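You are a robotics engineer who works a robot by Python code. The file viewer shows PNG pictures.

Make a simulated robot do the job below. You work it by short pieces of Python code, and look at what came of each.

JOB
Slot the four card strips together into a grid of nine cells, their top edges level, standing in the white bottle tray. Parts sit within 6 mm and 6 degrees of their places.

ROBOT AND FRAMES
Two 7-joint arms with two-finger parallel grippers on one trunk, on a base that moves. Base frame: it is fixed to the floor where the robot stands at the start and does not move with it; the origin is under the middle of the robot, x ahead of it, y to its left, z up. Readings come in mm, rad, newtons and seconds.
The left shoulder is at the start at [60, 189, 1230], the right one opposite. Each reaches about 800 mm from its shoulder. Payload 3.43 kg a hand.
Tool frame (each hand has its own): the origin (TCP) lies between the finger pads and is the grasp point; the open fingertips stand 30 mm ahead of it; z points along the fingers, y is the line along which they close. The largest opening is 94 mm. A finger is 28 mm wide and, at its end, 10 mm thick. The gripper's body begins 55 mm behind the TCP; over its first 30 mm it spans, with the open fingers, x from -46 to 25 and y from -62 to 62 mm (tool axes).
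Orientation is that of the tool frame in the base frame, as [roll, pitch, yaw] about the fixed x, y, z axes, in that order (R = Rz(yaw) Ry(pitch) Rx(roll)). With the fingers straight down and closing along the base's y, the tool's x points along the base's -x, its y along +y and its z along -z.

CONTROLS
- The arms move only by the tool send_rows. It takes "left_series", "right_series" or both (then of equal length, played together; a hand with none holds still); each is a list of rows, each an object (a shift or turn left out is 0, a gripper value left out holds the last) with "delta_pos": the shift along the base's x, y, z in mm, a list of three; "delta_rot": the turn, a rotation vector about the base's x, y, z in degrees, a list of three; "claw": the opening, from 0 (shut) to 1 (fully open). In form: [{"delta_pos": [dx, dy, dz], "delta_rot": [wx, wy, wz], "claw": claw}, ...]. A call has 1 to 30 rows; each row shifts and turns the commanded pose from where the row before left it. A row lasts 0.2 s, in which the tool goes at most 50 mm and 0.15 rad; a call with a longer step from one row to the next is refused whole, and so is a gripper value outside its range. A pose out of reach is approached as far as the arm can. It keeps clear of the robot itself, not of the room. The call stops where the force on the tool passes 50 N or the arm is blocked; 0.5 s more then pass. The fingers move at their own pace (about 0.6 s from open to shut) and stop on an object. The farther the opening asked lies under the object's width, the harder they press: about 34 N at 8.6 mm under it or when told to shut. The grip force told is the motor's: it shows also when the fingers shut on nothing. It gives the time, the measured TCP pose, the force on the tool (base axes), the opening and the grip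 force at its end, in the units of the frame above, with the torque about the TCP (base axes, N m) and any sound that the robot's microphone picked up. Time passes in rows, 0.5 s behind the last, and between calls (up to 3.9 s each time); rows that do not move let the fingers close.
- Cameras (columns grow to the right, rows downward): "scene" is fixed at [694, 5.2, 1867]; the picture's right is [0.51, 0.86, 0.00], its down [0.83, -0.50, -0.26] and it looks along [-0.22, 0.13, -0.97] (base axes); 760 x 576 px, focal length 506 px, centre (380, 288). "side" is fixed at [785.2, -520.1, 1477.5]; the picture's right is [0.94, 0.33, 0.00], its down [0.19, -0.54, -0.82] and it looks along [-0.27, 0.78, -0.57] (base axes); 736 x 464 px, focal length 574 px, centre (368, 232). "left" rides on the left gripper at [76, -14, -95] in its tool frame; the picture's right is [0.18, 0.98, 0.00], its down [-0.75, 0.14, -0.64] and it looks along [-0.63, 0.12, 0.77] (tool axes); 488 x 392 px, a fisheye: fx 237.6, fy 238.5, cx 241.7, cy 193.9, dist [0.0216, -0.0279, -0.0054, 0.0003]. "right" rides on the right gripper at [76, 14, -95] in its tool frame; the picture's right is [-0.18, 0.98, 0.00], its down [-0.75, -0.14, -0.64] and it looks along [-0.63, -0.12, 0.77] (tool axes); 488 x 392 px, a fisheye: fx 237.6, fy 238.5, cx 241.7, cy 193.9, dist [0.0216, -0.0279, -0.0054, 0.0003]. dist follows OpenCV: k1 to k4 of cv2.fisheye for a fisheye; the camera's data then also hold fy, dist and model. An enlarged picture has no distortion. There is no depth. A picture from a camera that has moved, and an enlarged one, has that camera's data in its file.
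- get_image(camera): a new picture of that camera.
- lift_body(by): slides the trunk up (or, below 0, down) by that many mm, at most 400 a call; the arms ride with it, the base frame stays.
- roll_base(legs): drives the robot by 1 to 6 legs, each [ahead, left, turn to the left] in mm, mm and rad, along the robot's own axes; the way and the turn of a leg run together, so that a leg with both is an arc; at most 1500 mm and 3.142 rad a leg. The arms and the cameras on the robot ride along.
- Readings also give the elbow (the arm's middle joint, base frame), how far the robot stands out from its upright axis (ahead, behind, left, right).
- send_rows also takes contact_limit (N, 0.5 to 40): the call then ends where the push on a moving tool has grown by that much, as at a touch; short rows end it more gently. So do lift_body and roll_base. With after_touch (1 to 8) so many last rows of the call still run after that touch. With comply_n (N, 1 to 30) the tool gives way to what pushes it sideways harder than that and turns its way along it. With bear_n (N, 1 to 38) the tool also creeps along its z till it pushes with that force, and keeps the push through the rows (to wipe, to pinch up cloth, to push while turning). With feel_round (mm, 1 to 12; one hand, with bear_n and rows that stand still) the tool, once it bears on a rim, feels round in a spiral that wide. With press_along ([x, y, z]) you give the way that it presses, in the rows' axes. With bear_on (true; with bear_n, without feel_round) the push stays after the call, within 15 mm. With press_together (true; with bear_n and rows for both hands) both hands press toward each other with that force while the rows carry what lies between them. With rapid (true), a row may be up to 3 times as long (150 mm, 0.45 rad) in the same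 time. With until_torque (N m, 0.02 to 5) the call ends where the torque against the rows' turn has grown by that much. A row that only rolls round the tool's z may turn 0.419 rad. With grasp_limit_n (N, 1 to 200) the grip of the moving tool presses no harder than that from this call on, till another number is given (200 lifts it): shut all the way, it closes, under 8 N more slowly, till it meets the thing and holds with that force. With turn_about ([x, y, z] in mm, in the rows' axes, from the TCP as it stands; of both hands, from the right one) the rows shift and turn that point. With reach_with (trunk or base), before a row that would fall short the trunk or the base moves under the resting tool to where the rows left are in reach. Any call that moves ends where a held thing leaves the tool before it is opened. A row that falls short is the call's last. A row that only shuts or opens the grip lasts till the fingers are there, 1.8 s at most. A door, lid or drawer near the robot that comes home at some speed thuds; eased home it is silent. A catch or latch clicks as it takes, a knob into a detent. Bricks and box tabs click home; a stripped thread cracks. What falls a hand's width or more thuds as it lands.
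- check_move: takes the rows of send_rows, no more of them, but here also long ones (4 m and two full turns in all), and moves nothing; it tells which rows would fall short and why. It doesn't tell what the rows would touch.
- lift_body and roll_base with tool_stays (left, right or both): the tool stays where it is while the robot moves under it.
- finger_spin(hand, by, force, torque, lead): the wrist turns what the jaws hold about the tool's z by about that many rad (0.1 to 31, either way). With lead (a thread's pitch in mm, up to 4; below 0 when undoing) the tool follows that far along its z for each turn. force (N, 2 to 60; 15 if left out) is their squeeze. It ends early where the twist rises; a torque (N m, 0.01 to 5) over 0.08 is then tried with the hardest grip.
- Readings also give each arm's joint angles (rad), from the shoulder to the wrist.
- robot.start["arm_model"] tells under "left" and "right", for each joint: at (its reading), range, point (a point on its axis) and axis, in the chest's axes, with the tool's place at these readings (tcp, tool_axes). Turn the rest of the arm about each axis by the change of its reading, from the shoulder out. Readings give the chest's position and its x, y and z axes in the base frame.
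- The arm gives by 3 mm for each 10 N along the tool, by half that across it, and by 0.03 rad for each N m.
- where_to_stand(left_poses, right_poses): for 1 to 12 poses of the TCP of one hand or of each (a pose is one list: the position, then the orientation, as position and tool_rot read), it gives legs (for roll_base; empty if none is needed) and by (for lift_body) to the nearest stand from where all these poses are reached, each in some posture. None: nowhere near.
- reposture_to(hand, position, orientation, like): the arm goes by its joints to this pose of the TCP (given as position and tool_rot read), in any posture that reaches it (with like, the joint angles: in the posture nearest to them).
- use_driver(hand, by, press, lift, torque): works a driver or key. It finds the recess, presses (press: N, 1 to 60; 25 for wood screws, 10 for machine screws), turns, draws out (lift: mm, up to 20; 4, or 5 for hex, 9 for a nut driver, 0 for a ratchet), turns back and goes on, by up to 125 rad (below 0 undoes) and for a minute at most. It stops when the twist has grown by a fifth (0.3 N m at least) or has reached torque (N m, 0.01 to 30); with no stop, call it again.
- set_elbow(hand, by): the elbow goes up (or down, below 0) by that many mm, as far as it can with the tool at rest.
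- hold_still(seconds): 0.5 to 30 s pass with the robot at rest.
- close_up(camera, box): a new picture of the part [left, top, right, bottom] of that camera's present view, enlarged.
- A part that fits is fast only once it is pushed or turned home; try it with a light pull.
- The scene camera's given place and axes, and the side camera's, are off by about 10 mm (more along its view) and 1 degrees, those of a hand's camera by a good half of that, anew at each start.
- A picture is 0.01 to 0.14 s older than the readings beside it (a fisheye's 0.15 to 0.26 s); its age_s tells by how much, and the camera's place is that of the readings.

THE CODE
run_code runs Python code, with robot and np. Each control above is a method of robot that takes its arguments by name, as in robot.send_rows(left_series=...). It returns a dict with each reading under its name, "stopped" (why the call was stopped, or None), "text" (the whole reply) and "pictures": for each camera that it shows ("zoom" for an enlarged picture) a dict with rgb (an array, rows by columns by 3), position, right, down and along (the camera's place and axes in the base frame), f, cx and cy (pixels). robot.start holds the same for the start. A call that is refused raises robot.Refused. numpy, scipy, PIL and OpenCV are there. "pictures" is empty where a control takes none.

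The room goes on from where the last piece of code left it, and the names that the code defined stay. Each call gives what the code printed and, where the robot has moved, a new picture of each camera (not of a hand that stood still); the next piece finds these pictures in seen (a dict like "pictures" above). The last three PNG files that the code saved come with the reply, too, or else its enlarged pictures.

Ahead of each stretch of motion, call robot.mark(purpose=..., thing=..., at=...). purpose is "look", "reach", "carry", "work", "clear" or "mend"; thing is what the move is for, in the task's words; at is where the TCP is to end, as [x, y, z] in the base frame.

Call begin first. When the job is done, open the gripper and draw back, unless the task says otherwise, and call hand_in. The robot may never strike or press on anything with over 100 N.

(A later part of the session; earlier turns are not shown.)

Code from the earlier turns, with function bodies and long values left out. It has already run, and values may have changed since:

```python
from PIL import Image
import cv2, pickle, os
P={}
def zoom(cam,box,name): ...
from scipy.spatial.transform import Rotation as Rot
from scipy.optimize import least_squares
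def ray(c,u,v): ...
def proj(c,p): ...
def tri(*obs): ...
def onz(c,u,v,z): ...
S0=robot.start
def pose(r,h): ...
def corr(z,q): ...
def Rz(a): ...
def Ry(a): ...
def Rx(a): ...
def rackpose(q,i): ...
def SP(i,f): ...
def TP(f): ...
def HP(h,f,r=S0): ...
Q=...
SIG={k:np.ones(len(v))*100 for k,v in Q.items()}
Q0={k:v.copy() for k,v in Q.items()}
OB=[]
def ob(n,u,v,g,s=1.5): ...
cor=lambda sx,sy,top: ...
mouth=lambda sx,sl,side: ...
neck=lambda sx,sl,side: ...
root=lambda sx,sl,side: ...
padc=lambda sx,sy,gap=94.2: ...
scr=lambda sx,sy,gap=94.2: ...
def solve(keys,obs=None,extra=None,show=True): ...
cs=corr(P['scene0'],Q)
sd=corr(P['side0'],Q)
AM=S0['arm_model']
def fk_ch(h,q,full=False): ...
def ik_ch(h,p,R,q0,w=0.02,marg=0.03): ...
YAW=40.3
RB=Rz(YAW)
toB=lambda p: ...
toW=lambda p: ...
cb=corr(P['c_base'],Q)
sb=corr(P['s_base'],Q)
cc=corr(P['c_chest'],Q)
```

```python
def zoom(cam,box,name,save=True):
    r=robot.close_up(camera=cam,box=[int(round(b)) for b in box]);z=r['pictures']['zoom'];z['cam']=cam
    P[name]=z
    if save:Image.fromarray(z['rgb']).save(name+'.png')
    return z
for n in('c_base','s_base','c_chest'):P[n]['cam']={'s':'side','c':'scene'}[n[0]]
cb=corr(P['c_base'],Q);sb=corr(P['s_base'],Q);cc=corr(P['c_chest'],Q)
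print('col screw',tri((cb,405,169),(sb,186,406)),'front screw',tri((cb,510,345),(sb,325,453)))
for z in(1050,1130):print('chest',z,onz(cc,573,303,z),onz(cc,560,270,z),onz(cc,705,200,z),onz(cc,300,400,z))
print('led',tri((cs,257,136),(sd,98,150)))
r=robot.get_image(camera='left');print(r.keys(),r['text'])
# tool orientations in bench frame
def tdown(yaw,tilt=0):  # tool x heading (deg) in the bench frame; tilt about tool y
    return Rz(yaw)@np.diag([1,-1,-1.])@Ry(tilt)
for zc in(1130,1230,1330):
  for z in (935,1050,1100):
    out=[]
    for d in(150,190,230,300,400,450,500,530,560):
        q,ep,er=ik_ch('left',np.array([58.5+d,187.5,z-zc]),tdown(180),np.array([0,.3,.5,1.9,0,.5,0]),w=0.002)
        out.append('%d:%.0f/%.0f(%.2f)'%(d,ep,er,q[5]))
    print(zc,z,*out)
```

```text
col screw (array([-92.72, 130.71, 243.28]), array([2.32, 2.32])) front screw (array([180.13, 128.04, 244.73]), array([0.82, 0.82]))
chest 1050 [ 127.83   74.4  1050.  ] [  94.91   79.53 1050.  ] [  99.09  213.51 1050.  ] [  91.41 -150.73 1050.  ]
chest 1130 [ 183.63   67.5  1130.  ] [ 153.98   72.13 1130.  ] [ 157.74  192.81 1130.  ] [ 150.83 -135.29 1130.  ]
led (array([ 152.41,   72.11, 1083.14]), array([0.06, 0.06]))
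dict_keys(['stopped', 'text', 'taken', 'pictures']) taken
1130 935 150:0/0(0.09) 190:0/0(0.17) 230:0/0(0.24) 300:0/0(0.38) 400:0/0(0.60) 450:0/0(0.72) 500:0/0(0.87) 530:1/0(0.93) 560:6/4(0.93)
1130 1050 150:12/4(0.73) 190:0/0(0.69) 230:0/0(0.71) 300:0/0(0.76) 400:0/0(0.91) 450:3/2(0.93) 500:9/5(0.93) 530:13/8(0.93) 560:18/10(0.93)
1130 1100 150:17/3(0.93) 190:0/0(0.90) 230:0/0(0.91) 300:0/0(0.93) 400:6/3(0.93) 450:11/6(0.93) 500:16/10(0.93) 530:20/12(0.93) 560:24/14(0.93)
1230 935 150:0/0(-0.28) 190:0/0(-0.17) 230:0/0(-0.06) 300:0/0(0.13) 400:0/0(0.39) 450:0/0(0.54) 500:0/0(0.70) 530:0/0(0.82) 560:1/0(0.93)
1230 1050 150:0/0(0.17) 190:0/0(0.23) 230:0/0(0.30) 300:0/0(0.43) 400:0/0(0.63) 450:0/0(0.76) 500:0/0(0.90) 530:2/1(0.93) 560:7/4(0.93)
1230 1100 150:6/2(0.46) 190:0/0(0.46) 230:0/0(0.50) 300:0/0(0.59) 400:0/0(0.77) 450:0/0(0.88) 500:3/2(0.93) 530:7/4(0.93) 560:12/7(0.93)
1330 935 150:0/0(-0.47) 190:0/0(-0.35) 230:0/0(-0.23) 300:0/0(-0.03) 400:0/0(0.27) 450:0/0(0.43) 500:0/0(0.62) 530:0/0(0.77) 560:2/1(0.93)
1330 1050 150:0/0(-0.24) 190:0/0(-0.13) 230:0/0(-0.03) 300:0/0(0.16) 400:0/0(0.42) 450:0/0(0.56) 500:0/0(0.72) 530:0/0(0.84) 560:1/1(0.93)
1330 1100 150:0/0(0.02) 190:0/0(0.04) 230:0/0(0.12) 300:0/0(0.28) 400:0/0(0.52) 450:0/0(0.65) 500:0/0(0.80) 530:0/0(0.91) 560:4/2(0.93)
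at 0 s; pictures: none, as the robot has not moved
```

```python
ST=np.array([195,-140,1300.])
def ikB(h,p,R,q0,w=0.01): return ik_ch(h,np.array(p)-ST,R,np.array(q0,float),w)
qd=[0,.6,.5,1.6,0,.5,0]
for n,h,p,y in [('pick2','left',[583,133,1000],90),('pick2','left',[583,133,1000],-90),('pick3','left',[633,215,935],90),('pick4','left',[683,133,1000],90),('holdA2','left',[453,215,935],90),('trayA2','left',[497,-370,1030],90),('insB1','right',[493,93,1075],180),('A1','right',[533,50,935],-90),('trayA1','right',[577,-535,1030],-90),('insB2','right',[537,-412,1070],180)]:
    print(n,y,*ikB(h,p,tdown(y),qd))
FLIP=np.diag([1,-1,-1.])
for X in(520,600):
 for Z in(1130,1230):
  for roll in range(0,360,45):
    # left tool z = -Y', tool x rolled about Y' from +z
    RL=Ry(roll)@np.array([[0,0,1],[-1,0,0],[0,-1,0.]]).T
    c=np.array([X,-140,Z]);pl=c+[0,60,0];pr=c-[0,60,0]
    a=min([ikB('left',pl,RL,[.2,.6,.5,1.4,-1.6,-1.6,j]) for j in(-2,0,2)],key=lambda r:r[1]+r[2])
    b=min([ikB('right',pr,RL@FLIP,[.2,.6,.5,1.4,1.6,-1.6,j]) for j in(-2,0,2)],key=lambda r:r[1]+r[2])
    print(X,Z,roll,RL[:,0],a[0],'%.1f %.1f'%a[1:],b[0],'%.1f %.1f'%b[1:])
```

```text
pick2 90 [ 0.25  0.57  0.63  1.72  0.    0.23 -1.83] 0.006263931352570228 0.01331930778944393
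pick2 -90 [0.25 0.57 0.63 1.72 0.   0.23 1.31] 0.0033773684965005242 0.009234745398153544
pick3 90 [ 0.42  0.93  0.51  1.35  0.    0.35 -1.99] 0.00613241794902411 0.009904545331795866
pick4 90 [ 0.2   0.82  0.44  1.38  0.    0.5  -1.77] 0.004831118942905372 0.006464488747476296
holdA2 90 [ 0.7   0.44  1.13  1.57 -1.13 -0.   -1.13] 0.010127297386138977 0.005280925982350222
trayA2 90 [-1.04  0.89  0.33  1.23  0.    0.69 -0.53] 0.003960583982255456 0.0016814114351688333
insB1 180 [-1.06  0.81  0.3   1.26  0.    0.77  1.06] 0.005692792693966505 0.003522363899610489
A1 -90 [-0.94  1.11  0.36  1.14  0.    0.54 -0.63] 0.004924795186687587 0.0020698522581884264
trayA1 -90 [ 0.56  0.59  0.53  1.63 -0.    0.4  -2.13] 0.007048243454279741 0.009793082703978051
insB2 180 [ 0.28  0.28  0.61  1.98 -0.01  0.27 -0.28] 0.003290574259122323 0.0022644692205166296
520 1130 0 [0. 0. 1.] [ 0.28  0.29  1.46  1.21 -1.85 -1.62 -2.97] 0.0 0.0 [ 0.16  0.81 -0.14  2.54  1.46  0.93 -0.07] 14.9 36.2
520 1130 45 [0.71 0.   0.71] [ 0.28  0.65  0.86  1.68 -1.85 -1.56 -2.41] 0.0 0.0 [ 0.16  0.81 -0.14  2.54  1.46  0.93  0.71] 14.9 36.2
520 1130 90 [1. 0. 0.] [ 0.28  0.73  0.74  1.77 -1.85 -1.55 -1.66] 0.0 0.0 [ 0.16  0.81 -0.14  2.54  1.46  0.93  1.5 ] 14.9 36.2
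520 1130 135 [ 0.71  0.   -0.71] [ 0.28  0.79  0.63  1.84 -1.85 -1.54 -0.9 ] 0.0 0.0 [ 0.27  0.33  1.39  1.28 -1.84 -1.61 -0.65] 0.0 0.0
520 1130 180 [ 0.  0. -1.] [ 0.28  0.69  0.8   1.72 -1.85 -1.55 -0.07] 0.0 0.0 [ 0.18  0.81 -0.1   2.54  1.48  0.93  2.97] 23.8 36.0
520 1130 225 [-0.71  0.   -0.71] [ 0.28  0.75  0.69  1.8  -1.85 -1.54  0.69] 0.0 0.0 [0.78 1.04 0.3  2.54 1.35 0.93 2.97] 139.9 23.4
520 1130 270 [-1.  0. -0.] [ 0.28  0.65  0.87  1.67 -1.85 -1.56  1.52] 0.0 0.0 [ 0.27  0.92  0.4   2.   -1.84 -1.52  1.41] 0.0 0.0
520 1130 315 [-0.71  0.    0.71] [ 0.28  0.72  0.75  1.76 -1.85 -1.55  2.27] 0.0 0.0 [ 0.16  0.81 -0.14  2.54  1.46  0.93 -0.86] 14.9 36.2
520 1230 0 [0. 0. 1.] [ 0.28  0.24  0.9   1.83 -1.85 -1.62 -2.97] 0.0 0.0 [0.02 0.24 0.08 2.54 1.55 0.93 0.29] 28.4 37.0
520 1230 45 [0.71 0.   0.71] [ 0.28  0.34  0.75  1.93 -1.85 -1.61 -2.23] 0.0 0.0 [-0.02 -0.28  0.84  2.15  1.59  0.93  1.23] 40.2 36.1
520 1230 90 [1. 0. 0.] [ 0.28  0.41  0.63  2.01 -1.85 -1.6  -1.48] 0.0 0.0 [-0.02 -0.28  0.84  2.15  1.59  0.93  2.01] 40.2 36.1
520 1230 135 [ 0.71  0.   -0.71] [ 0.28  0.29  0.82  1.88 -1.85 -1.61 -0.64] 0.0 0.0 [ 0.27 -0.05  1.31  1.54 -1.83 -1.66 -0.46] 0.0 0.0
520 1230 180 [ 0.  0. -1.] [ 0.28  0.37  0.7   1.97 -1.85 -1.6   0.11] 0.0 0.0 [0.07 0.29 0.21 2.54 1.67 0.93 2.97] 42.7 40.3
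520 1230 225 [-0.71  0.   -0.71] [ 0.28  0.44  0.59  2.04 -1.85 -1.59  0.86] 0.0 0.0 [2.22 0.89 1.47 2.36 2.13 0.02 1.79] 129.9 38.1
520 1230 270 [-1.  0. -0.] [ 0.28  0.33  0.76  1.92 -1.85 -1.61  1.7 ] 0.0 0.0 [ 0.27  0.6   0.33  2.2  -1.84 -1.57  1.59] 0.0 0.0
520 1230 315 [-0.71  0.    0.71] [ 0.28  0.4   0.64  2.   -1.85 -1.6   2.45] 0.0 0.0 [-0.02 -0.28  0.84  2.15  1.59  0.93 -0.34] 40.2 36.1
600 1130 0 [0. 0. 1.] [ 0.22  0.73  0.82  1.38 -1.79 -1.62 -2.94] 0.0 0.0 [ 0.06  0.81 -0.12  2.29  1.53  0.93  0.16] 13.5 37.3
600 1130 45 [0.71 0.   0.71] [ 0.22  0.79  0.7   1.47 -1.79 -1.61 -2.19] 0.0 0.0 [ 0.06  0.86 -0.21  2.33  1.52  0.93  0.94] 13.4 37.3
600 1130 90 [1. 0. 0.] [ 0.22  0.84  0.6   1.55 -1.79 -1.6  -1.42] 0.0 0.0 [ 0.06  0.86 -0.21  2.33  1.52  0.93  1.73] 13.4 37.3
600 1130 135 [ 0.71  0.   -0.71] [ 0.22  0.76  0.76  1.43 -1.79 -1.61 -0.6 ] 0.0 0.0 [ 0.21  0.55  1.18  1.07 -1.77 -1.64 -0.46] 0.0 0.0
600 1130 180 [ 0.  0. -1.] [ 0.22  0.82  0.65  1.51 -1.79 -1.61  0.16] 0.0 0.0 [ 0.09  0.88 -0.21  2.42  1.64  0.93  2.97] 25.5 39.0
600 1130 225 [-0.71  0.   -0.71] [ 0.22  0.86  0.56  1.58 -1.79 -1.6   0.92] 0.0 0.0 [ 0.2   0.91 -0.07  2.54  1.82  0.93  2.97] 90.8 52.1
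600 1130 270 [-1.  0. -0.] [ 0.22  0.79  0.71  1.47 -1.79 -1.61  1.74] 0.0 0.0 [ 0.21  0.98  0.34  1.73 -1.78 -1.59  1.67] 0.0 0.0
600 1130 315 [-0.71  0.    0.71] [ 0.22  0.84  0.61  1.54 -1.79 -1.6   2.5 ] 0.0 0.0 [ 0.06  0.79 -0.08  2.27  1.53  0.93 -0.63] 13.7 37.3
600 1230 0 [0. 0. 1.] [ 0.22  0.43  0.76  1.59 -1.78 -1.65 -2.79] 0.0 0.0 [ 0.01  0.48 -0.13  2.39  1.56  0.93  0.4 ] 29.2 37.0
600 1230 45 [0.71 0.   0.71] [ 0.22  0.5   0.64  1.67 -1.78 -1.64 -2.03] 0.0 0.0 [0.01 0.34 0.13 2.26 1.56 0.93 1.2 ] 30.1 36.9
600 1230 90 [1. 0. 0.] [ 0.22  0.55  0.54  1.74 -1.78 -1.64 -1.27] 0.0 0.0 [0.01 0.41 0.01 2.32 1.56 0.93 1.97] 29.6 37.0
600 1230 135 [ 0.71  0.   -0.71] [ 0.22  0.47  0.71  1.63 -1.78 -1.65 -0.45] 0.0 0.0 [ 0.21  0.22  1.16  1.28 -1.76 -1.67 -0.3 ] 0.0 0.0
600 1230 180 [ 0.  0. -1.] [ 0.22  0.53  0.6   1.7  -1.78 -1.64  0.31] 0.0 0.0 [ 0.02  0.54 -0.14  2.54  1.79  0.93  2.97] 42.0 42.5
600 1230 225 [-0.71  0.   -0.71] [ 0.22  0.57  0.51  1.76 -1.78 -1.64  1.08] 0.0 0.0 [0.08 0.52 0.12 2.54 1.98 0.93 2.97] 95.1 61.3
600 1230 270 [-1.  0. -0.] [ 0.22  0.49  0.65  1.66 -1.78 -1.64  1.9 ] 0.0 0.0 [ 0.21  0.68  0.3   1.9  -1.78 -1.62  1.82] 0.0 0.0
600 1230 315 [-0.71  0.    0.71] [ 0.22  0.55  0.55  1.73 -1.78 -1.64  2.66] 0.0 0.0 [ 0.01  0.36  0.11  2.27  1.56  0.93 -0.37] 29.9 37.0
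at 0 s; pictures: none, as the robot has not moved
```

```python
LOG=[]
def rep(r,hs=('left','right')):
    global RD
    RD=r;LOG.append(r)
    print('t',r['time'],'stopped',r['stopped'],'chest',toB(r['chest position']),'base',r['robot x, y, heading'])
    for h in hs:
        if h+'_position' not in r: continue
        p,R=pose(r,h);Rb=RB.T@R
        print(h,'B',toB(p),'x',np.round(Rb[:,0],3).tolist(),'z',np.round(Rb[:,2],3).tolist(),'F',toB(r[h+'_force']),'M',toB(r[h+'_moment']),'gap',r[h+'_finger_gap'],r[h+'_finger_force'],'q',r[h+'_joint angles'])
th=np.radians(YAW);d=toW([195,-140,0])
leg=Rz(-YAW/2)@d/(np.sin(th/2)/(th/2));print(leg)
robot.mark(purpose='reach',thing='card strip',at=toW([585,133,935]).tolist())
rep(robot.lift_body(by=70))
rep(robot.roll_base(legs=[[float(leg[0]),float(leg[1]),float(th)]],tool_stays='left'))
print(RD['text'])
```

```text
[236.13 -65.6    0.  ]
t 1.4 stopped None chest [   2.26    0.97 1300.5 ] base [0.8, 1.7, -0.003]
left B [ 629.85  125.64 1061.6 ] x [-0.763, 0.646, 0.002] z [-0.002, 0.001, -1.0] F [-0.52  0.31  0.4 ] M [-0.03 -0.    0.  ] gap 94.3 0.1 q [0.75, 0.787, 0.269, 1.426, 0.0, 0.661, -0.75]
right B [ 149.25 -318.14 1141.  ] x [-0.762, 0.647, 0.005] z [-0.005, 0.001, -1.0] F [ 0.32  1.3  -0.2 ] M [-0.03 -0.05  0.  ] gap 94.2 0.1 q [-0.159, -0.056, 0.635, 2.093, -0.002, 0.471, 0.161]
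t 7.7 stopped None chest [ 197.13 -140.17 1300.1 ] base [238.0, 22.4, 0.704]
left B [ 628.99  125.71 1064.  ] x [-0.766, 0.643, 0.005] z [-0.003, 0.004, -1.0] F [-0.28 -0.02  0.  ] M [0.03 0.02 0.03] gap 94.3 0.1 q [0.204, 0.546, 0.415, 1.735, -0.007, 0.445, -0.895]
right B [ 513.46 -289.12 1142.3 ] x [-1.0, -0.001, 0.001] z [-0.001, -0.002, -1.0] F [ 0.19 -0.55 -0.2 ] M [-0.01  0.02  0.  ] gap 94.2 0.0 q [-0.161, -0.061, 0.635, 2.098, -0.002, 0.471, 0.162]
time: 7.7
left_position: [398.4, 502.7, 1064.0]
left_tool_rot: [3.14, -0.005, -3.136]
left_force: [-0.2, -0.2, 0.0]
left_moment: [0.01, 0.03, 0.03]
left_finger_gap: 94.3
left_finger_force: 0.1
left_joint angles: [0.204, 0.546, 0.415, 1.735, -0.007, 0.445, -0.895]
left_elbow: [304.1, 384.9, 1495.7]
right_position: [578.6, 111.6, 1142.3]
right_tool_rot: [-3.14, -0.001, -2.437]
right_force: [0.5, -0.3, -0.2]
right_moment: [-0.02, 0.01, 0.0]
right_finger_gap: 94.2
right_finger_force: 0.0
right_joint angles: [-0.161, -0.061, 0.635, 2.098, -0.002, 0.471, 0.162]
right_elbow: [477.6, -5.1, 1574.9]
trunk travel left (down, up): [-872.0, 118.0]
robot x, y, heading: [238.0, 22.4, 0.704]
stands out: [485.0, 259.0, 326.0, 264.0]
chest position: [241.0, 20.6, 1300.1]
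chest axes: [[0.7628, 0.6466, -0.0012], [-0.6466, 0.7628, -0.0002], [0.0008, 0.0009, 1.0]]
at 8 s; pictures: scene, right, left, side
```

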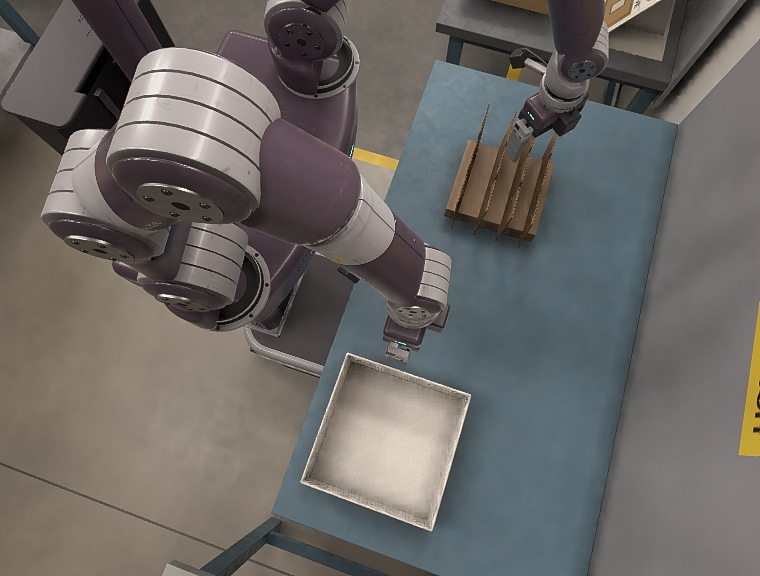

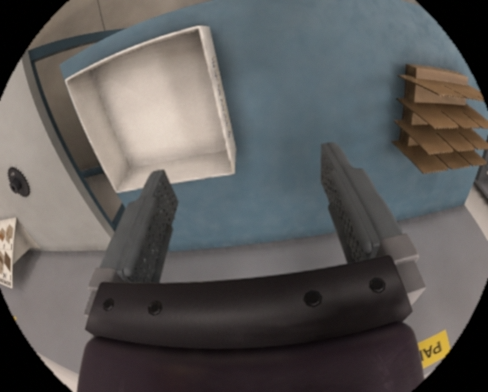

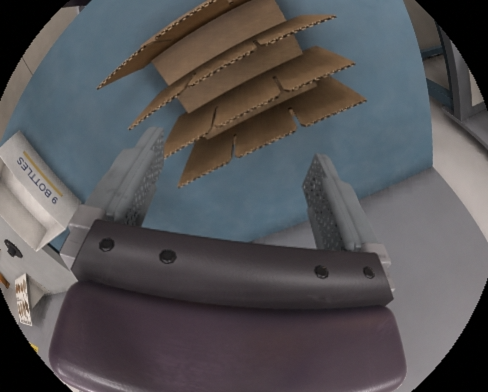

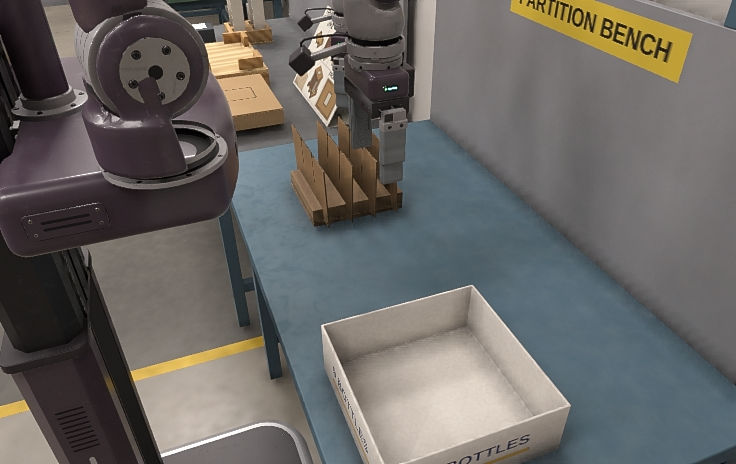

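```python
def chest(r): return np.array(r['chest position']),Rot.from_matrix(np.array(r['chest axes']).T).as_matrix()
def fkW(h,r,q=None):
    c,C=chest(r);p,R=fk_ch(h,np.array(r[h+'_joint angles'] if q is None else q));return c+C@p,C@R
R1=RD
for r,pics in((S0,S0['pictures']),(RD,seen)):
  for h in ('left','right'):
    p,R=pose(r,h);c=pics[h];pf,Rf=fkW(h,r)
    print(h,R.T@(c['position']-p),np.round(np.array([c['right'],c['along']])@R,4).tolist(),'fk',pf-p,Rot.from_matrix(Rf@R.T).as_rotvec()*1000,Rf.T@(c['position']-pf))
zoom('right',[60,15,250,200],'r1_tray')
zoom('right',[385,55,485,180],'r1_rack')
zoom('side',[335,95,425,190],'s1_rf')
```

```text
left [ 75.19 -14.83 -94.24] [[0.1809, 0.9835, 0.0004], [-0.6323, 0.116, 0.766]] fk [-0.19 -2.16  1.26] [ 1.08 -2.51 -0.41] [ 74.76 -12.59 -93.18]
right [ 77.1   14.51 -95.81] [[-0.1842, 0.9829, -0.001], [-0.6315, -0.1176, 0.7663]] fk [-2.04 -1.47  1.54] [ 2.53 -2.8   0.77] [ 74.78  16.27 -94.44]
left [ 76.15 -14.73 -93.44] [[0.1849, 0.9827, 0.0007], [-0.6318, 0.1183, 0.766]] fk [-0.3  -0.96  0.79] [ 1.57 -2.46  0.24] [ 75.61 -13.6  -92.87]
right [ 75.47  15.1  -95.65] [[-0.1847, 0.9828, -0.0004], [-0.6304, -0.118, 0.7673]] fk [-1.96 -1.5   0.56] [ 1.03  0.93 -0.49] [ 73.01  15.07 -95.07]
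at 8 s; pictures: r1_tray.png, r1_rack.png, s1_rf.png
```

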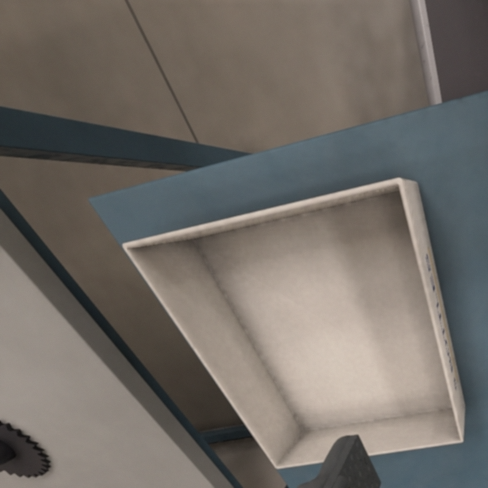

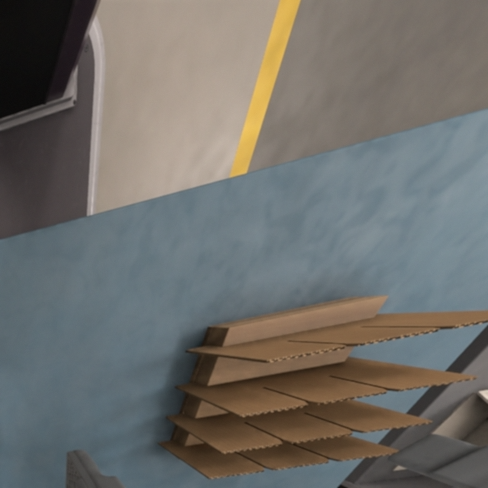

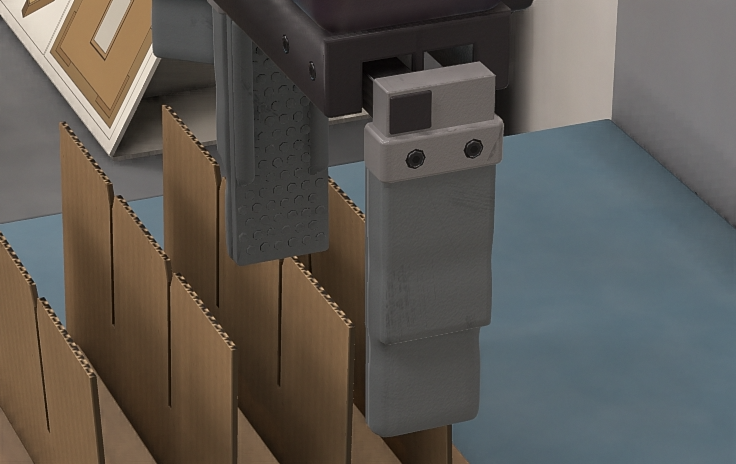

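```python
zoom('scene',[360,310,445,375],'c1_rf')
zoom('scene',[485,100,570,165],'c1_lf')
zoom('left',[170,10,375,195],'l1_rack')
```

```text
at 8 s; pictures: c1_rf.png, c1_lf.png, l1_rack.png
```

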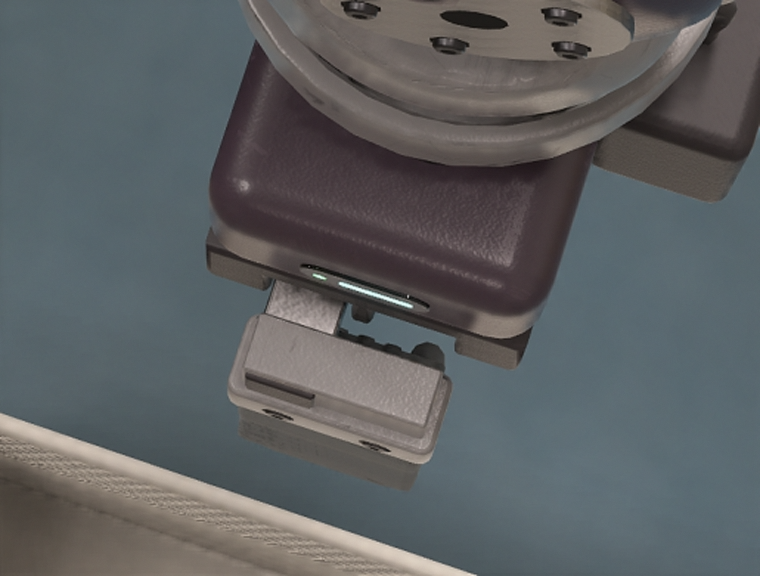

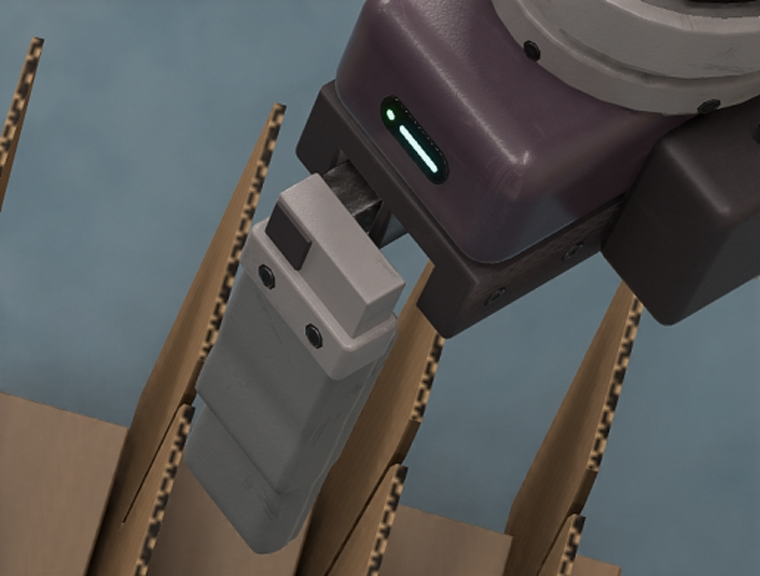

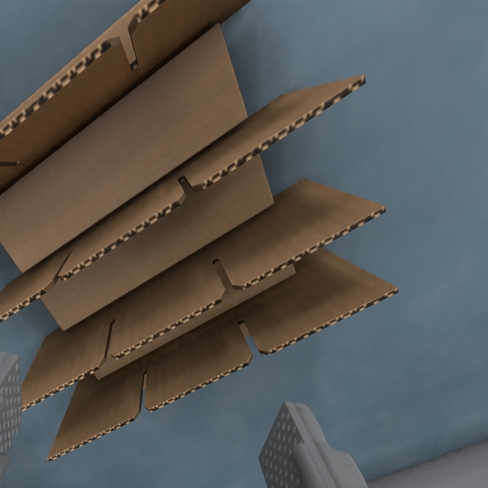

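```python
def mount(h):
    a=np.radians(10.57)*(-1 if h=='left' else 1);e=np.array([np.cos(a),np.sin(a),0]);b=np.radians(40)
    r=np.array([-e[1],e[0],0]);al=-e*np.sin(b)+np.array([0,0,np.cos(b)])
    return np.array([76,14*np.sign(a),-95.]),np.array([r,np.cross(al,r),al]).T
HPOSE={}
def addp(k,v,s): Q[k]=np.array(v,float);Q0[k]=Q[k].copy();SIG[k]=np.array(s,float)*np.ones(len(v))
CUR={}
def snap(k,r,pics,hs=('left','right')):
    for h in hs:
        p,R=pose(r,h)
        c=pics[h] if pics and h in pics else robot.get_image(camera=h)['pictures'][h]
        mp,mR=mount(h);R2=Rot.from_matrix(np.array([c['right'],c['down'],c['along']]).T).as_matrix()@mR.T
        Rm=Rot.from_matrix([R,R2]).mean().as_matrix();p2=c['position']-Rm@mp
        HPOSE[k+h[0]]=((p+p2)/2,Rm);addp('h'+k+h[0],np.zeros(6),[.5,.5,.5,.07,.07,.07]);CUR[h]=k+h[0]
def hp(q,key):
    p,R=HPOSE[key];e=q['h'+key];return p+e[:3],cv2.Rodrigues(np.radians(e[3:]))[0]@R
def corr(z,q):
    e=q['cam_'+z['cam']]
    if z['cam'] in('left','right'):
        p,R=hp(q,z['key']);mp,mR=mount(z['cam']);o=p+R@mp;A=R@mR
    else:
        A=np.array([z['right'],z['down'],z['along']]).T;o=z['position']
    A2=A@cv2.Rodrigues(np.radians(e[3:]))[0]
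    c=dict(z);c['position']=o+A@e[:3];c['right'],c['down'],c['along']=A2.T
    return c
def zoom(cam,box,name,save=True):
    r=robot.close_up(camera=cam,box=[int(round(b)) for b in box]);z=r['pictures']['zoom'];z['cam']=cam
    if cam in CUR:z['key']=CUR[cam]
    P[name]=z
    if save:Image.fromarray(z['rgb']).save(name+'.png')
    return z
snap('0',S0,S0['pictures']);snap('1',R1,None)
for n,z in P.items():
    if z['cam'] in('left','right'): z['key']=('1' if n[1]=='1' else '0')+n[0]
def HP(key,f):
    def g(q):
        p,R=hp(q,key);return p+R@np.array(f(q))
    return g
OB[:]=[o for o in OB if o[0] not in('l_f1','l_f2','r_f1','r_f2','s_lf','s_rf','c_rf','c_lf')]
ob('l_f1',310,110,HP('0l',padc(1,-1)),3);ob('l_f1',318,285,HP('0l',padc(-1,-1)),4);ob('l_f2',150,100,HP('0l',padc(1,1)),3);ob('l_f2',81,255,HP('0l',padc(-1,1)),4)
ob('r_f1',313,96,HP('0r',padc(1,-1)),3);ob('r_f1',386,247,HP('0r',padc(-1,-1)),4);ob('r_f2',127,115,HP('0r',padc(1,1)),3);ob('r_f2',120,290,HP('0r',padc(-1,1)),4)
ob('s_lf',446,304,HP('0l',padc(1,1)),3);ob('s_lf',540,317,HP('0l',padc(-1,1)),3)
ob('s_rf',335,247,HP('0r',padc(1,1)),2);ob('s_rf',391,261,HP('0r',padc(-1,1)),2)
ob('c_rf',313,517,HP('0r',padc(-1,-1)),3)
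ob('s_lf',308.5,188,HP('0l',scr(1,-1)));ob('s_lf',365.5,195,HP('0l',scr(-1,-1)))
ob('c_lf',336.5,248,HP('0l',scr(1,-1)));ob('c_lf',380,304,HP('0l',scr(-1,-1)))
ob('s_rf',68.5,257,HP('0r',scr(1,-1)));ob('s_rf',104,266,HP('0r',scr(-1,-1)))
ob('c_rf',548,154,HP('0r',scr(1,1)),3);ob('c_rf',573,201,HP('0r',scr(-1,1)),3)
ob('s1_rf',415.5,158.5,HP('1r',scr(1,-1)));ob('s1_rf',474,148.5,HP('1r',scr(-1,-1)));ob('s1_rf',238,266,HP('1r',padc(1,1)),3);ob('s1_rf',329,251,HP('1r',padc(-1,1)),3)
ob('c1_rf',278,414,HP('1r',scr(1,-1)));ob('c1_rf',376,446,HP('1r',scr(-1,-1)))
ob('c1_lf',266.5,277,HP('1l',scr(1,-1)));ob('c1_lf',314,336.5,HP('1l',scr(-1,-1)));ob('c1_lf',38.5,38,SP(1,cor(0,1,1)));ob('c1_lf',280,104,SP(2,cor(0,1,1)))
ob('s1_rf',63,121,SP(3,cor(0,1,1)));ob('s1_rf',165,105,SP(4,cor(0,1,1)))
for sx,sy,a in[(-1,-1,(122,244)),(-1,1,(400,177)),(1,1,(462,442)),(1,-1,(276,470))]:
    ob('r1_tray',*a,TP(lambda W,zt,zf,tw,sx=sx,sy=sy:(sx*W/2,sy*W/2,zt)),1)
for i,a in[(2,(476,378)),(3,(432,421.5)),(4,(398,451))]:ob('r1_rack',*a,SP(i,cor(0,1,1)))
for i,a in[(1,(187,350)),(2,(176,386)),(3,(167,417)),(4,(161,444))]:ob('r1_rack',*a,SP(i,cor(0,-1,0)))
for i,a in[(2,(365,79)),(3,(385,208.5)),(4,(398,289.5))]:ob('l1_rack',*a,SP(i,cor(0,1,1)),1)
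ob('l1_rack',49,458.5,SP(4,cor(0,-1,1)),1);ob('l1_rack',304,178,SP(3,cor(-1,1,0)),1.5);ob('l1_rack',288,92,SP(2,cor(-1,1,0)),2)
_=solve(list(Q))
for i in range(1,5):print(toB(rackpose(Q,i)[0]))
print(toB([*Q['tray'][:2],0]))
```

```text
cam_side [ 4.38  8.89 -5.38 -0.22 -0.3   0.37] +- [1.18 1.18 1.34 0.06 0.07 0.08]
cam_scene [-2.22 -0.2  11.55  0.64 -0.53  0.66] +- [1.4  1.32 1.32 0.09 0.09 0.07]
cam_left [ 2.19  0.75 -3.21 -0.17 -0.01 -0.24] +- [0.39 0.53 0.65 0.14 0.11 0.11]
cam_right [-0.96 -8.04  0.85  0.61 -0.14 -0.18] +- [0.39 0.62 0.9  0.18 0.1  0.11]
dim [233.91 130.32   2.68  39.74   4.    12.17   7.51  66.23] +- [0.45 0.55 0.1  0.18 0.14 0.14 0.35 0.5 ]
z0 [810.02] +- [0.94]
st1 [321.18 445.38  40.17  -2.03] +- [0.62 0.66 0.11 0.23]
st2 [359.49 477.6   40.18   1.57] +- [0.56 0.61 0.11 0.18]
st3 [397.16 509.23  40.52   1.73] +- [0.58 0.64 0.16 0.21]
st4 [435.18 541.2   40.66  -2.09] +- [0.68 0.72 0.21 0.28]
tray [701.21   0.89  39.81 246.39 890.07 804.44   3.9 ] +- [0.7  0.64 0.11 0.61 1.14 2.49 0.71]
pad [13.71  0.69 29.92] +- [0.18 0.25 0.5 ]
scr [  7.57  63.14 -48.79] +- [0.09 0.32 0.69]
h0l [ 0.01 -0.63  0.09 -0.01  0.04  0.01] +- [0.37 0.47 0.42 0.06 0.07 0.06]
h0r [ 0.07 -0.26 -0.01  0.01  0.    0.  ] +- [0.46 0.49 0.46 0.07 0.07 0.07]
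h1l [ 0.3   0.7   0.08  0.01 -0.04 -0.  ] +- [0.37 0.48 0.43 0.06 0.07 0.07]
h1r [-0.41  0.25 -0.12 -0.02 -0.   -0.  ] +- [0.46 0.43 0.41 0.07 0.07 0.07]
rms 5.583901996938934
s1_rf [ 63. 121.] [ 99.15 -14.94]
s1_rf [165. 105.] [ 79.53 -12.13]
r1_rack [161. 444.] [-3.03 -1.29]
l1_rack [288.  92.] [-5.26  2.9 ]
[533.02 131.94 810.02]
[583.08 131.74 810.02]
[632.27 131.5  810.02]
[681.94 131.29 810.02]
[ 535.37 -452.86    0.  ]
at 8 s; pictures: none, as the robot has not moved
```

```python
OB[:]=[o for o in OB if not((o[0]=='s1_rf' and o[1][0] in(63,165)) or (o[0]=='l1_rack' and o[1][0]==288))]
ob('s1_rf',63,121,SP(2,cor(0,1,1)));ob('s1_rf',165,105,SP(3,cor(0,1,1)))
_=solve(list(Q),show=False)
from scipy.spatial.transform import Slerp
from scipy.interpolate import BSpline
def curB(h):
    p,R=pose(RD,h);return toB(p),RB.T@R
def spline(pts):
    # pts: list of (p,R); quadratic B-spline (rounded corners), dense samples
    R0=pts[0][1];X=np.array([np.r_[p,Rot.from_matrix(R@R0.T).as_rotvec()] for p,R in pts]);n=len(X);k=min(2,n-1)
    t=np.r_[[0]*k,np.linspace(0,1,n-k+1),[1]*k];Y=BSpline(t,X,k)(np.linspace(0,1,400))
    return Y[:,:3],Rot.from_rotvec(Y[:,3:])*Rot.from_matrix(R0)
def cost(path,v,w):
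    p,R=path;return np.r_[0,np.cumsum(np.maximum(np.maximum(np.linalg.norm(np.diff(p,axis=0),axis=1)/v,(R[1:]*R[:-1].inv()).magnitude()/w),1e-9))]
def prof(n,ease=(2,2)):
    i=np.arange(n);s=np.minimum(1,np.minimum((i+1)/(ease[0]+1),(n-i)/(ease[1]+1)));return np.r_[0,np.cumsum(s)]
def nrows(c,ease=(2,2)):
    n=1
    while prof(n,ease)[-1]<c:n+=1
    return n
def sample(path,n,v,w,ease=(2,2)):
    c=cost(path,v,w);s=prof(n,ease);s=np.minimum(s/s[-1]*c[-1],c[-1])
    return np.array([np.interp(s,c,path[0][:,j]) for j in range(3)]).T,Slerp(c,path[1])(s)
def torows(p,R):
    return [dict(delta_pos=toW(p[i+1]-p[i]).tolist(),delta_rot=np.degrees(toW((R[i+1]*R[i].inv()).as_rotvec())).tolist()) for i in range(len(p)-1)]
def rows(pts,v=45,w=.14,n=None,ease=(2,2)):
    path=spline(pts);n=n or nrows(cost(path,v,w)[-1],ease);return torows(*sample(path,n,v,w,ease))
def send(**k):
    r=robot.send_rows(**k);rep(r)
    for l in r['text'].split('\n'):
        if not any(l.startswith(a) for a in('left_','right_','time','trunk','robot x','stands','chest')):print('>>',l)
    return r
b=toB(rackpose(Q,2)[0]);print(b)
g=np.array([b[0],b[1],935.]);Rg=tdown(90)
rw=rows([curB('left'),(g+[0,0,75],Rg),(g+[0,0,40],Rg),(g,Rg)],v=35)
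rw[0]['claw']=26/94
print(len(rw),robot.check_move(left_series=rw))
robot.mark(purpose='reach',thing='card strip',at=toW(g).tolist())
r=send(left_series=rw)
```

```text
[583.03 131.83 809.6 ]
10 {'stopped': None, 'text': 'every row is in reach', 'every row is in reach': '', 'pictures': {}}
t 10.6 stopped None chest [ 197.39 -139.86 1300.1 ] base [237.9, 22.4, 0.704]
left B [582.74 131.63 934.5 ] x [0.0, 1.0, 0.002] z [0.002, 0.002, -1.0] F [-0.33  0.54 -0.2 ] M [0.02 0.01 0.01] gap 25.9 0.0 q [0.25, 0.794, 0.588, 1.663, -0.01, 0.091, -1.812]
right B [ 513.66 -288.89 1142.2 ] x [-1.0, -0.001, 0.001] z [-0.001, -0.002, -1.0] F [ 0.74 -0.36  0.4 ] M [ 0.03  0.03 -0.01] gap 94.2 0.2 q [-0.161, -0.059, 0.634, 2.096, -0.002, 0.471, 0.162]
>> left joints allow a turn about the tool's z of: [1.222, -6.283]
at 11 s; pictures: scene, left, side
```

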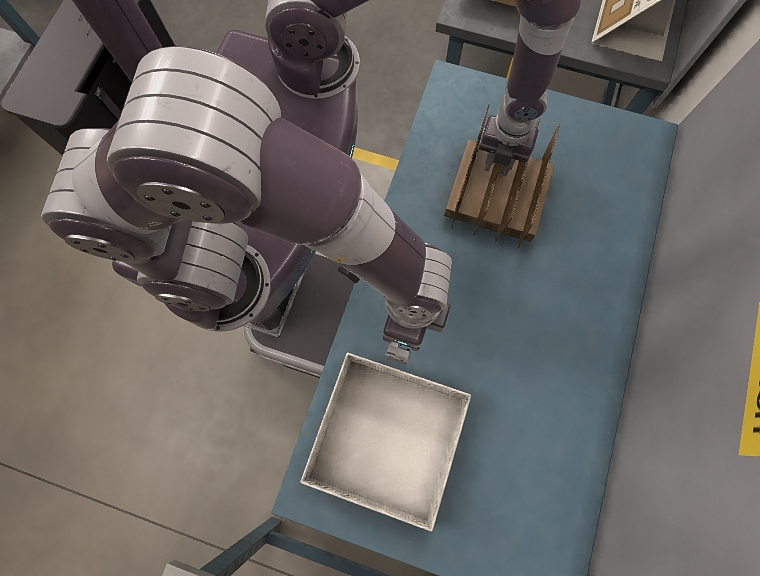

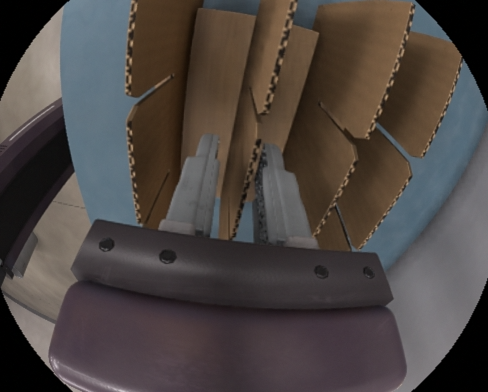

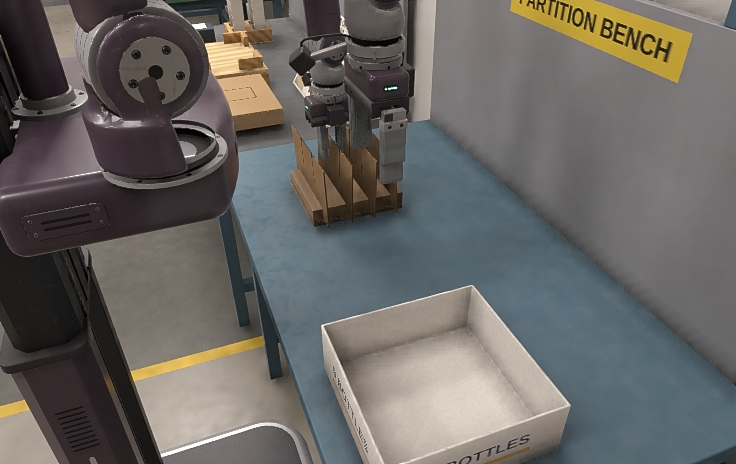

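```python
snap('2',RD,seen,('left',))
def outline(dim):
    L,H,t,s,ws,wm,fd,sd=dim;o=[(-L/2,0),(-L/2,H)]
    for c in(-s,s):o+=[(c-wm/2,H),(c-ws/2,H-fd),(c-ws/2,H-sd),(c+ws/2,H-sd),(c+ws/2,H-fd),(c+wm/2,H)]
    return np.array(o+[(L/2,H),(L/2,0)])
def strip_edges(p,R,dim=None):
    dim=Q['dim'] if dim is None else dim
    o=outline(dim);t=dim[2];E=[]
    V=[p+np.c_[np.full(len(o),sx*t/2),o]@R.T for sx in(-1,1)]
    for v in V:E+=[(v[i],v[(i+1)%len(o)]) for i in range(len(o))]
    return E+[(V[0][i],V[1][i]) for i in range(len(o))]
def tray_edges():
    x,y,yaw,W,zt,zf,tw=Q['tray'];E=[]
    for w,z in((W/2,zt),(W/2-tw,zt),(W/2-tw,zf)):
        v=[np.array([x,y,0])+Rz(yaw)@np.array([a*w,b*w,z]) for a,b in((1,1),(1,-1),(-1,-1),(-1,1))]
        E+=[(v[i],v[(i+1)%4]) for i in range(4)]
    return E
def overlay(n,groups,out=None,k=2):
    c=corr(P[n],Q);im=cv2.resize(P[n]['rgb'],None,fx=k,fy=k,interpolation=cv2.INTER_CUBIC)
    for E,col in zip(groups,[(0,255,0),(255,255,0),(0,255,255),(255,0,255),(255,60,60),(255,255,255)]):
        for a,b in E:
            pts=a+(b-a)*np.linspace(0,1,12)[:,None];ok=(pts-c['position'])@c['along']>5
            if ok.sum()<2:continue
            uv=np.clip((proj(c,pts[ok])+.5)*k-.5,-2e4,2e4)
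            cv2.polylines(im,[np.round(uv*16).astype(np.int32)],False,col,1,cv2.LINE_AA,4)
    Image.fromarray(im).save((out or n)+'.png')
zoom('left',[215,70,385,190],'l2_a',False);zoom('left',[110,50,230,170],'l2_b',False)
G=[strip_edges(*rackpose(Q,i)) for i in range(1,5)]
overlay('l2_a',G);overlay('l2_b',G)
zoom('scene',[475,130,545,185],'c2_lf')
```

```text
at 11 s; pictures: l2_a.png, l2_b.png, c2_lf.png
```

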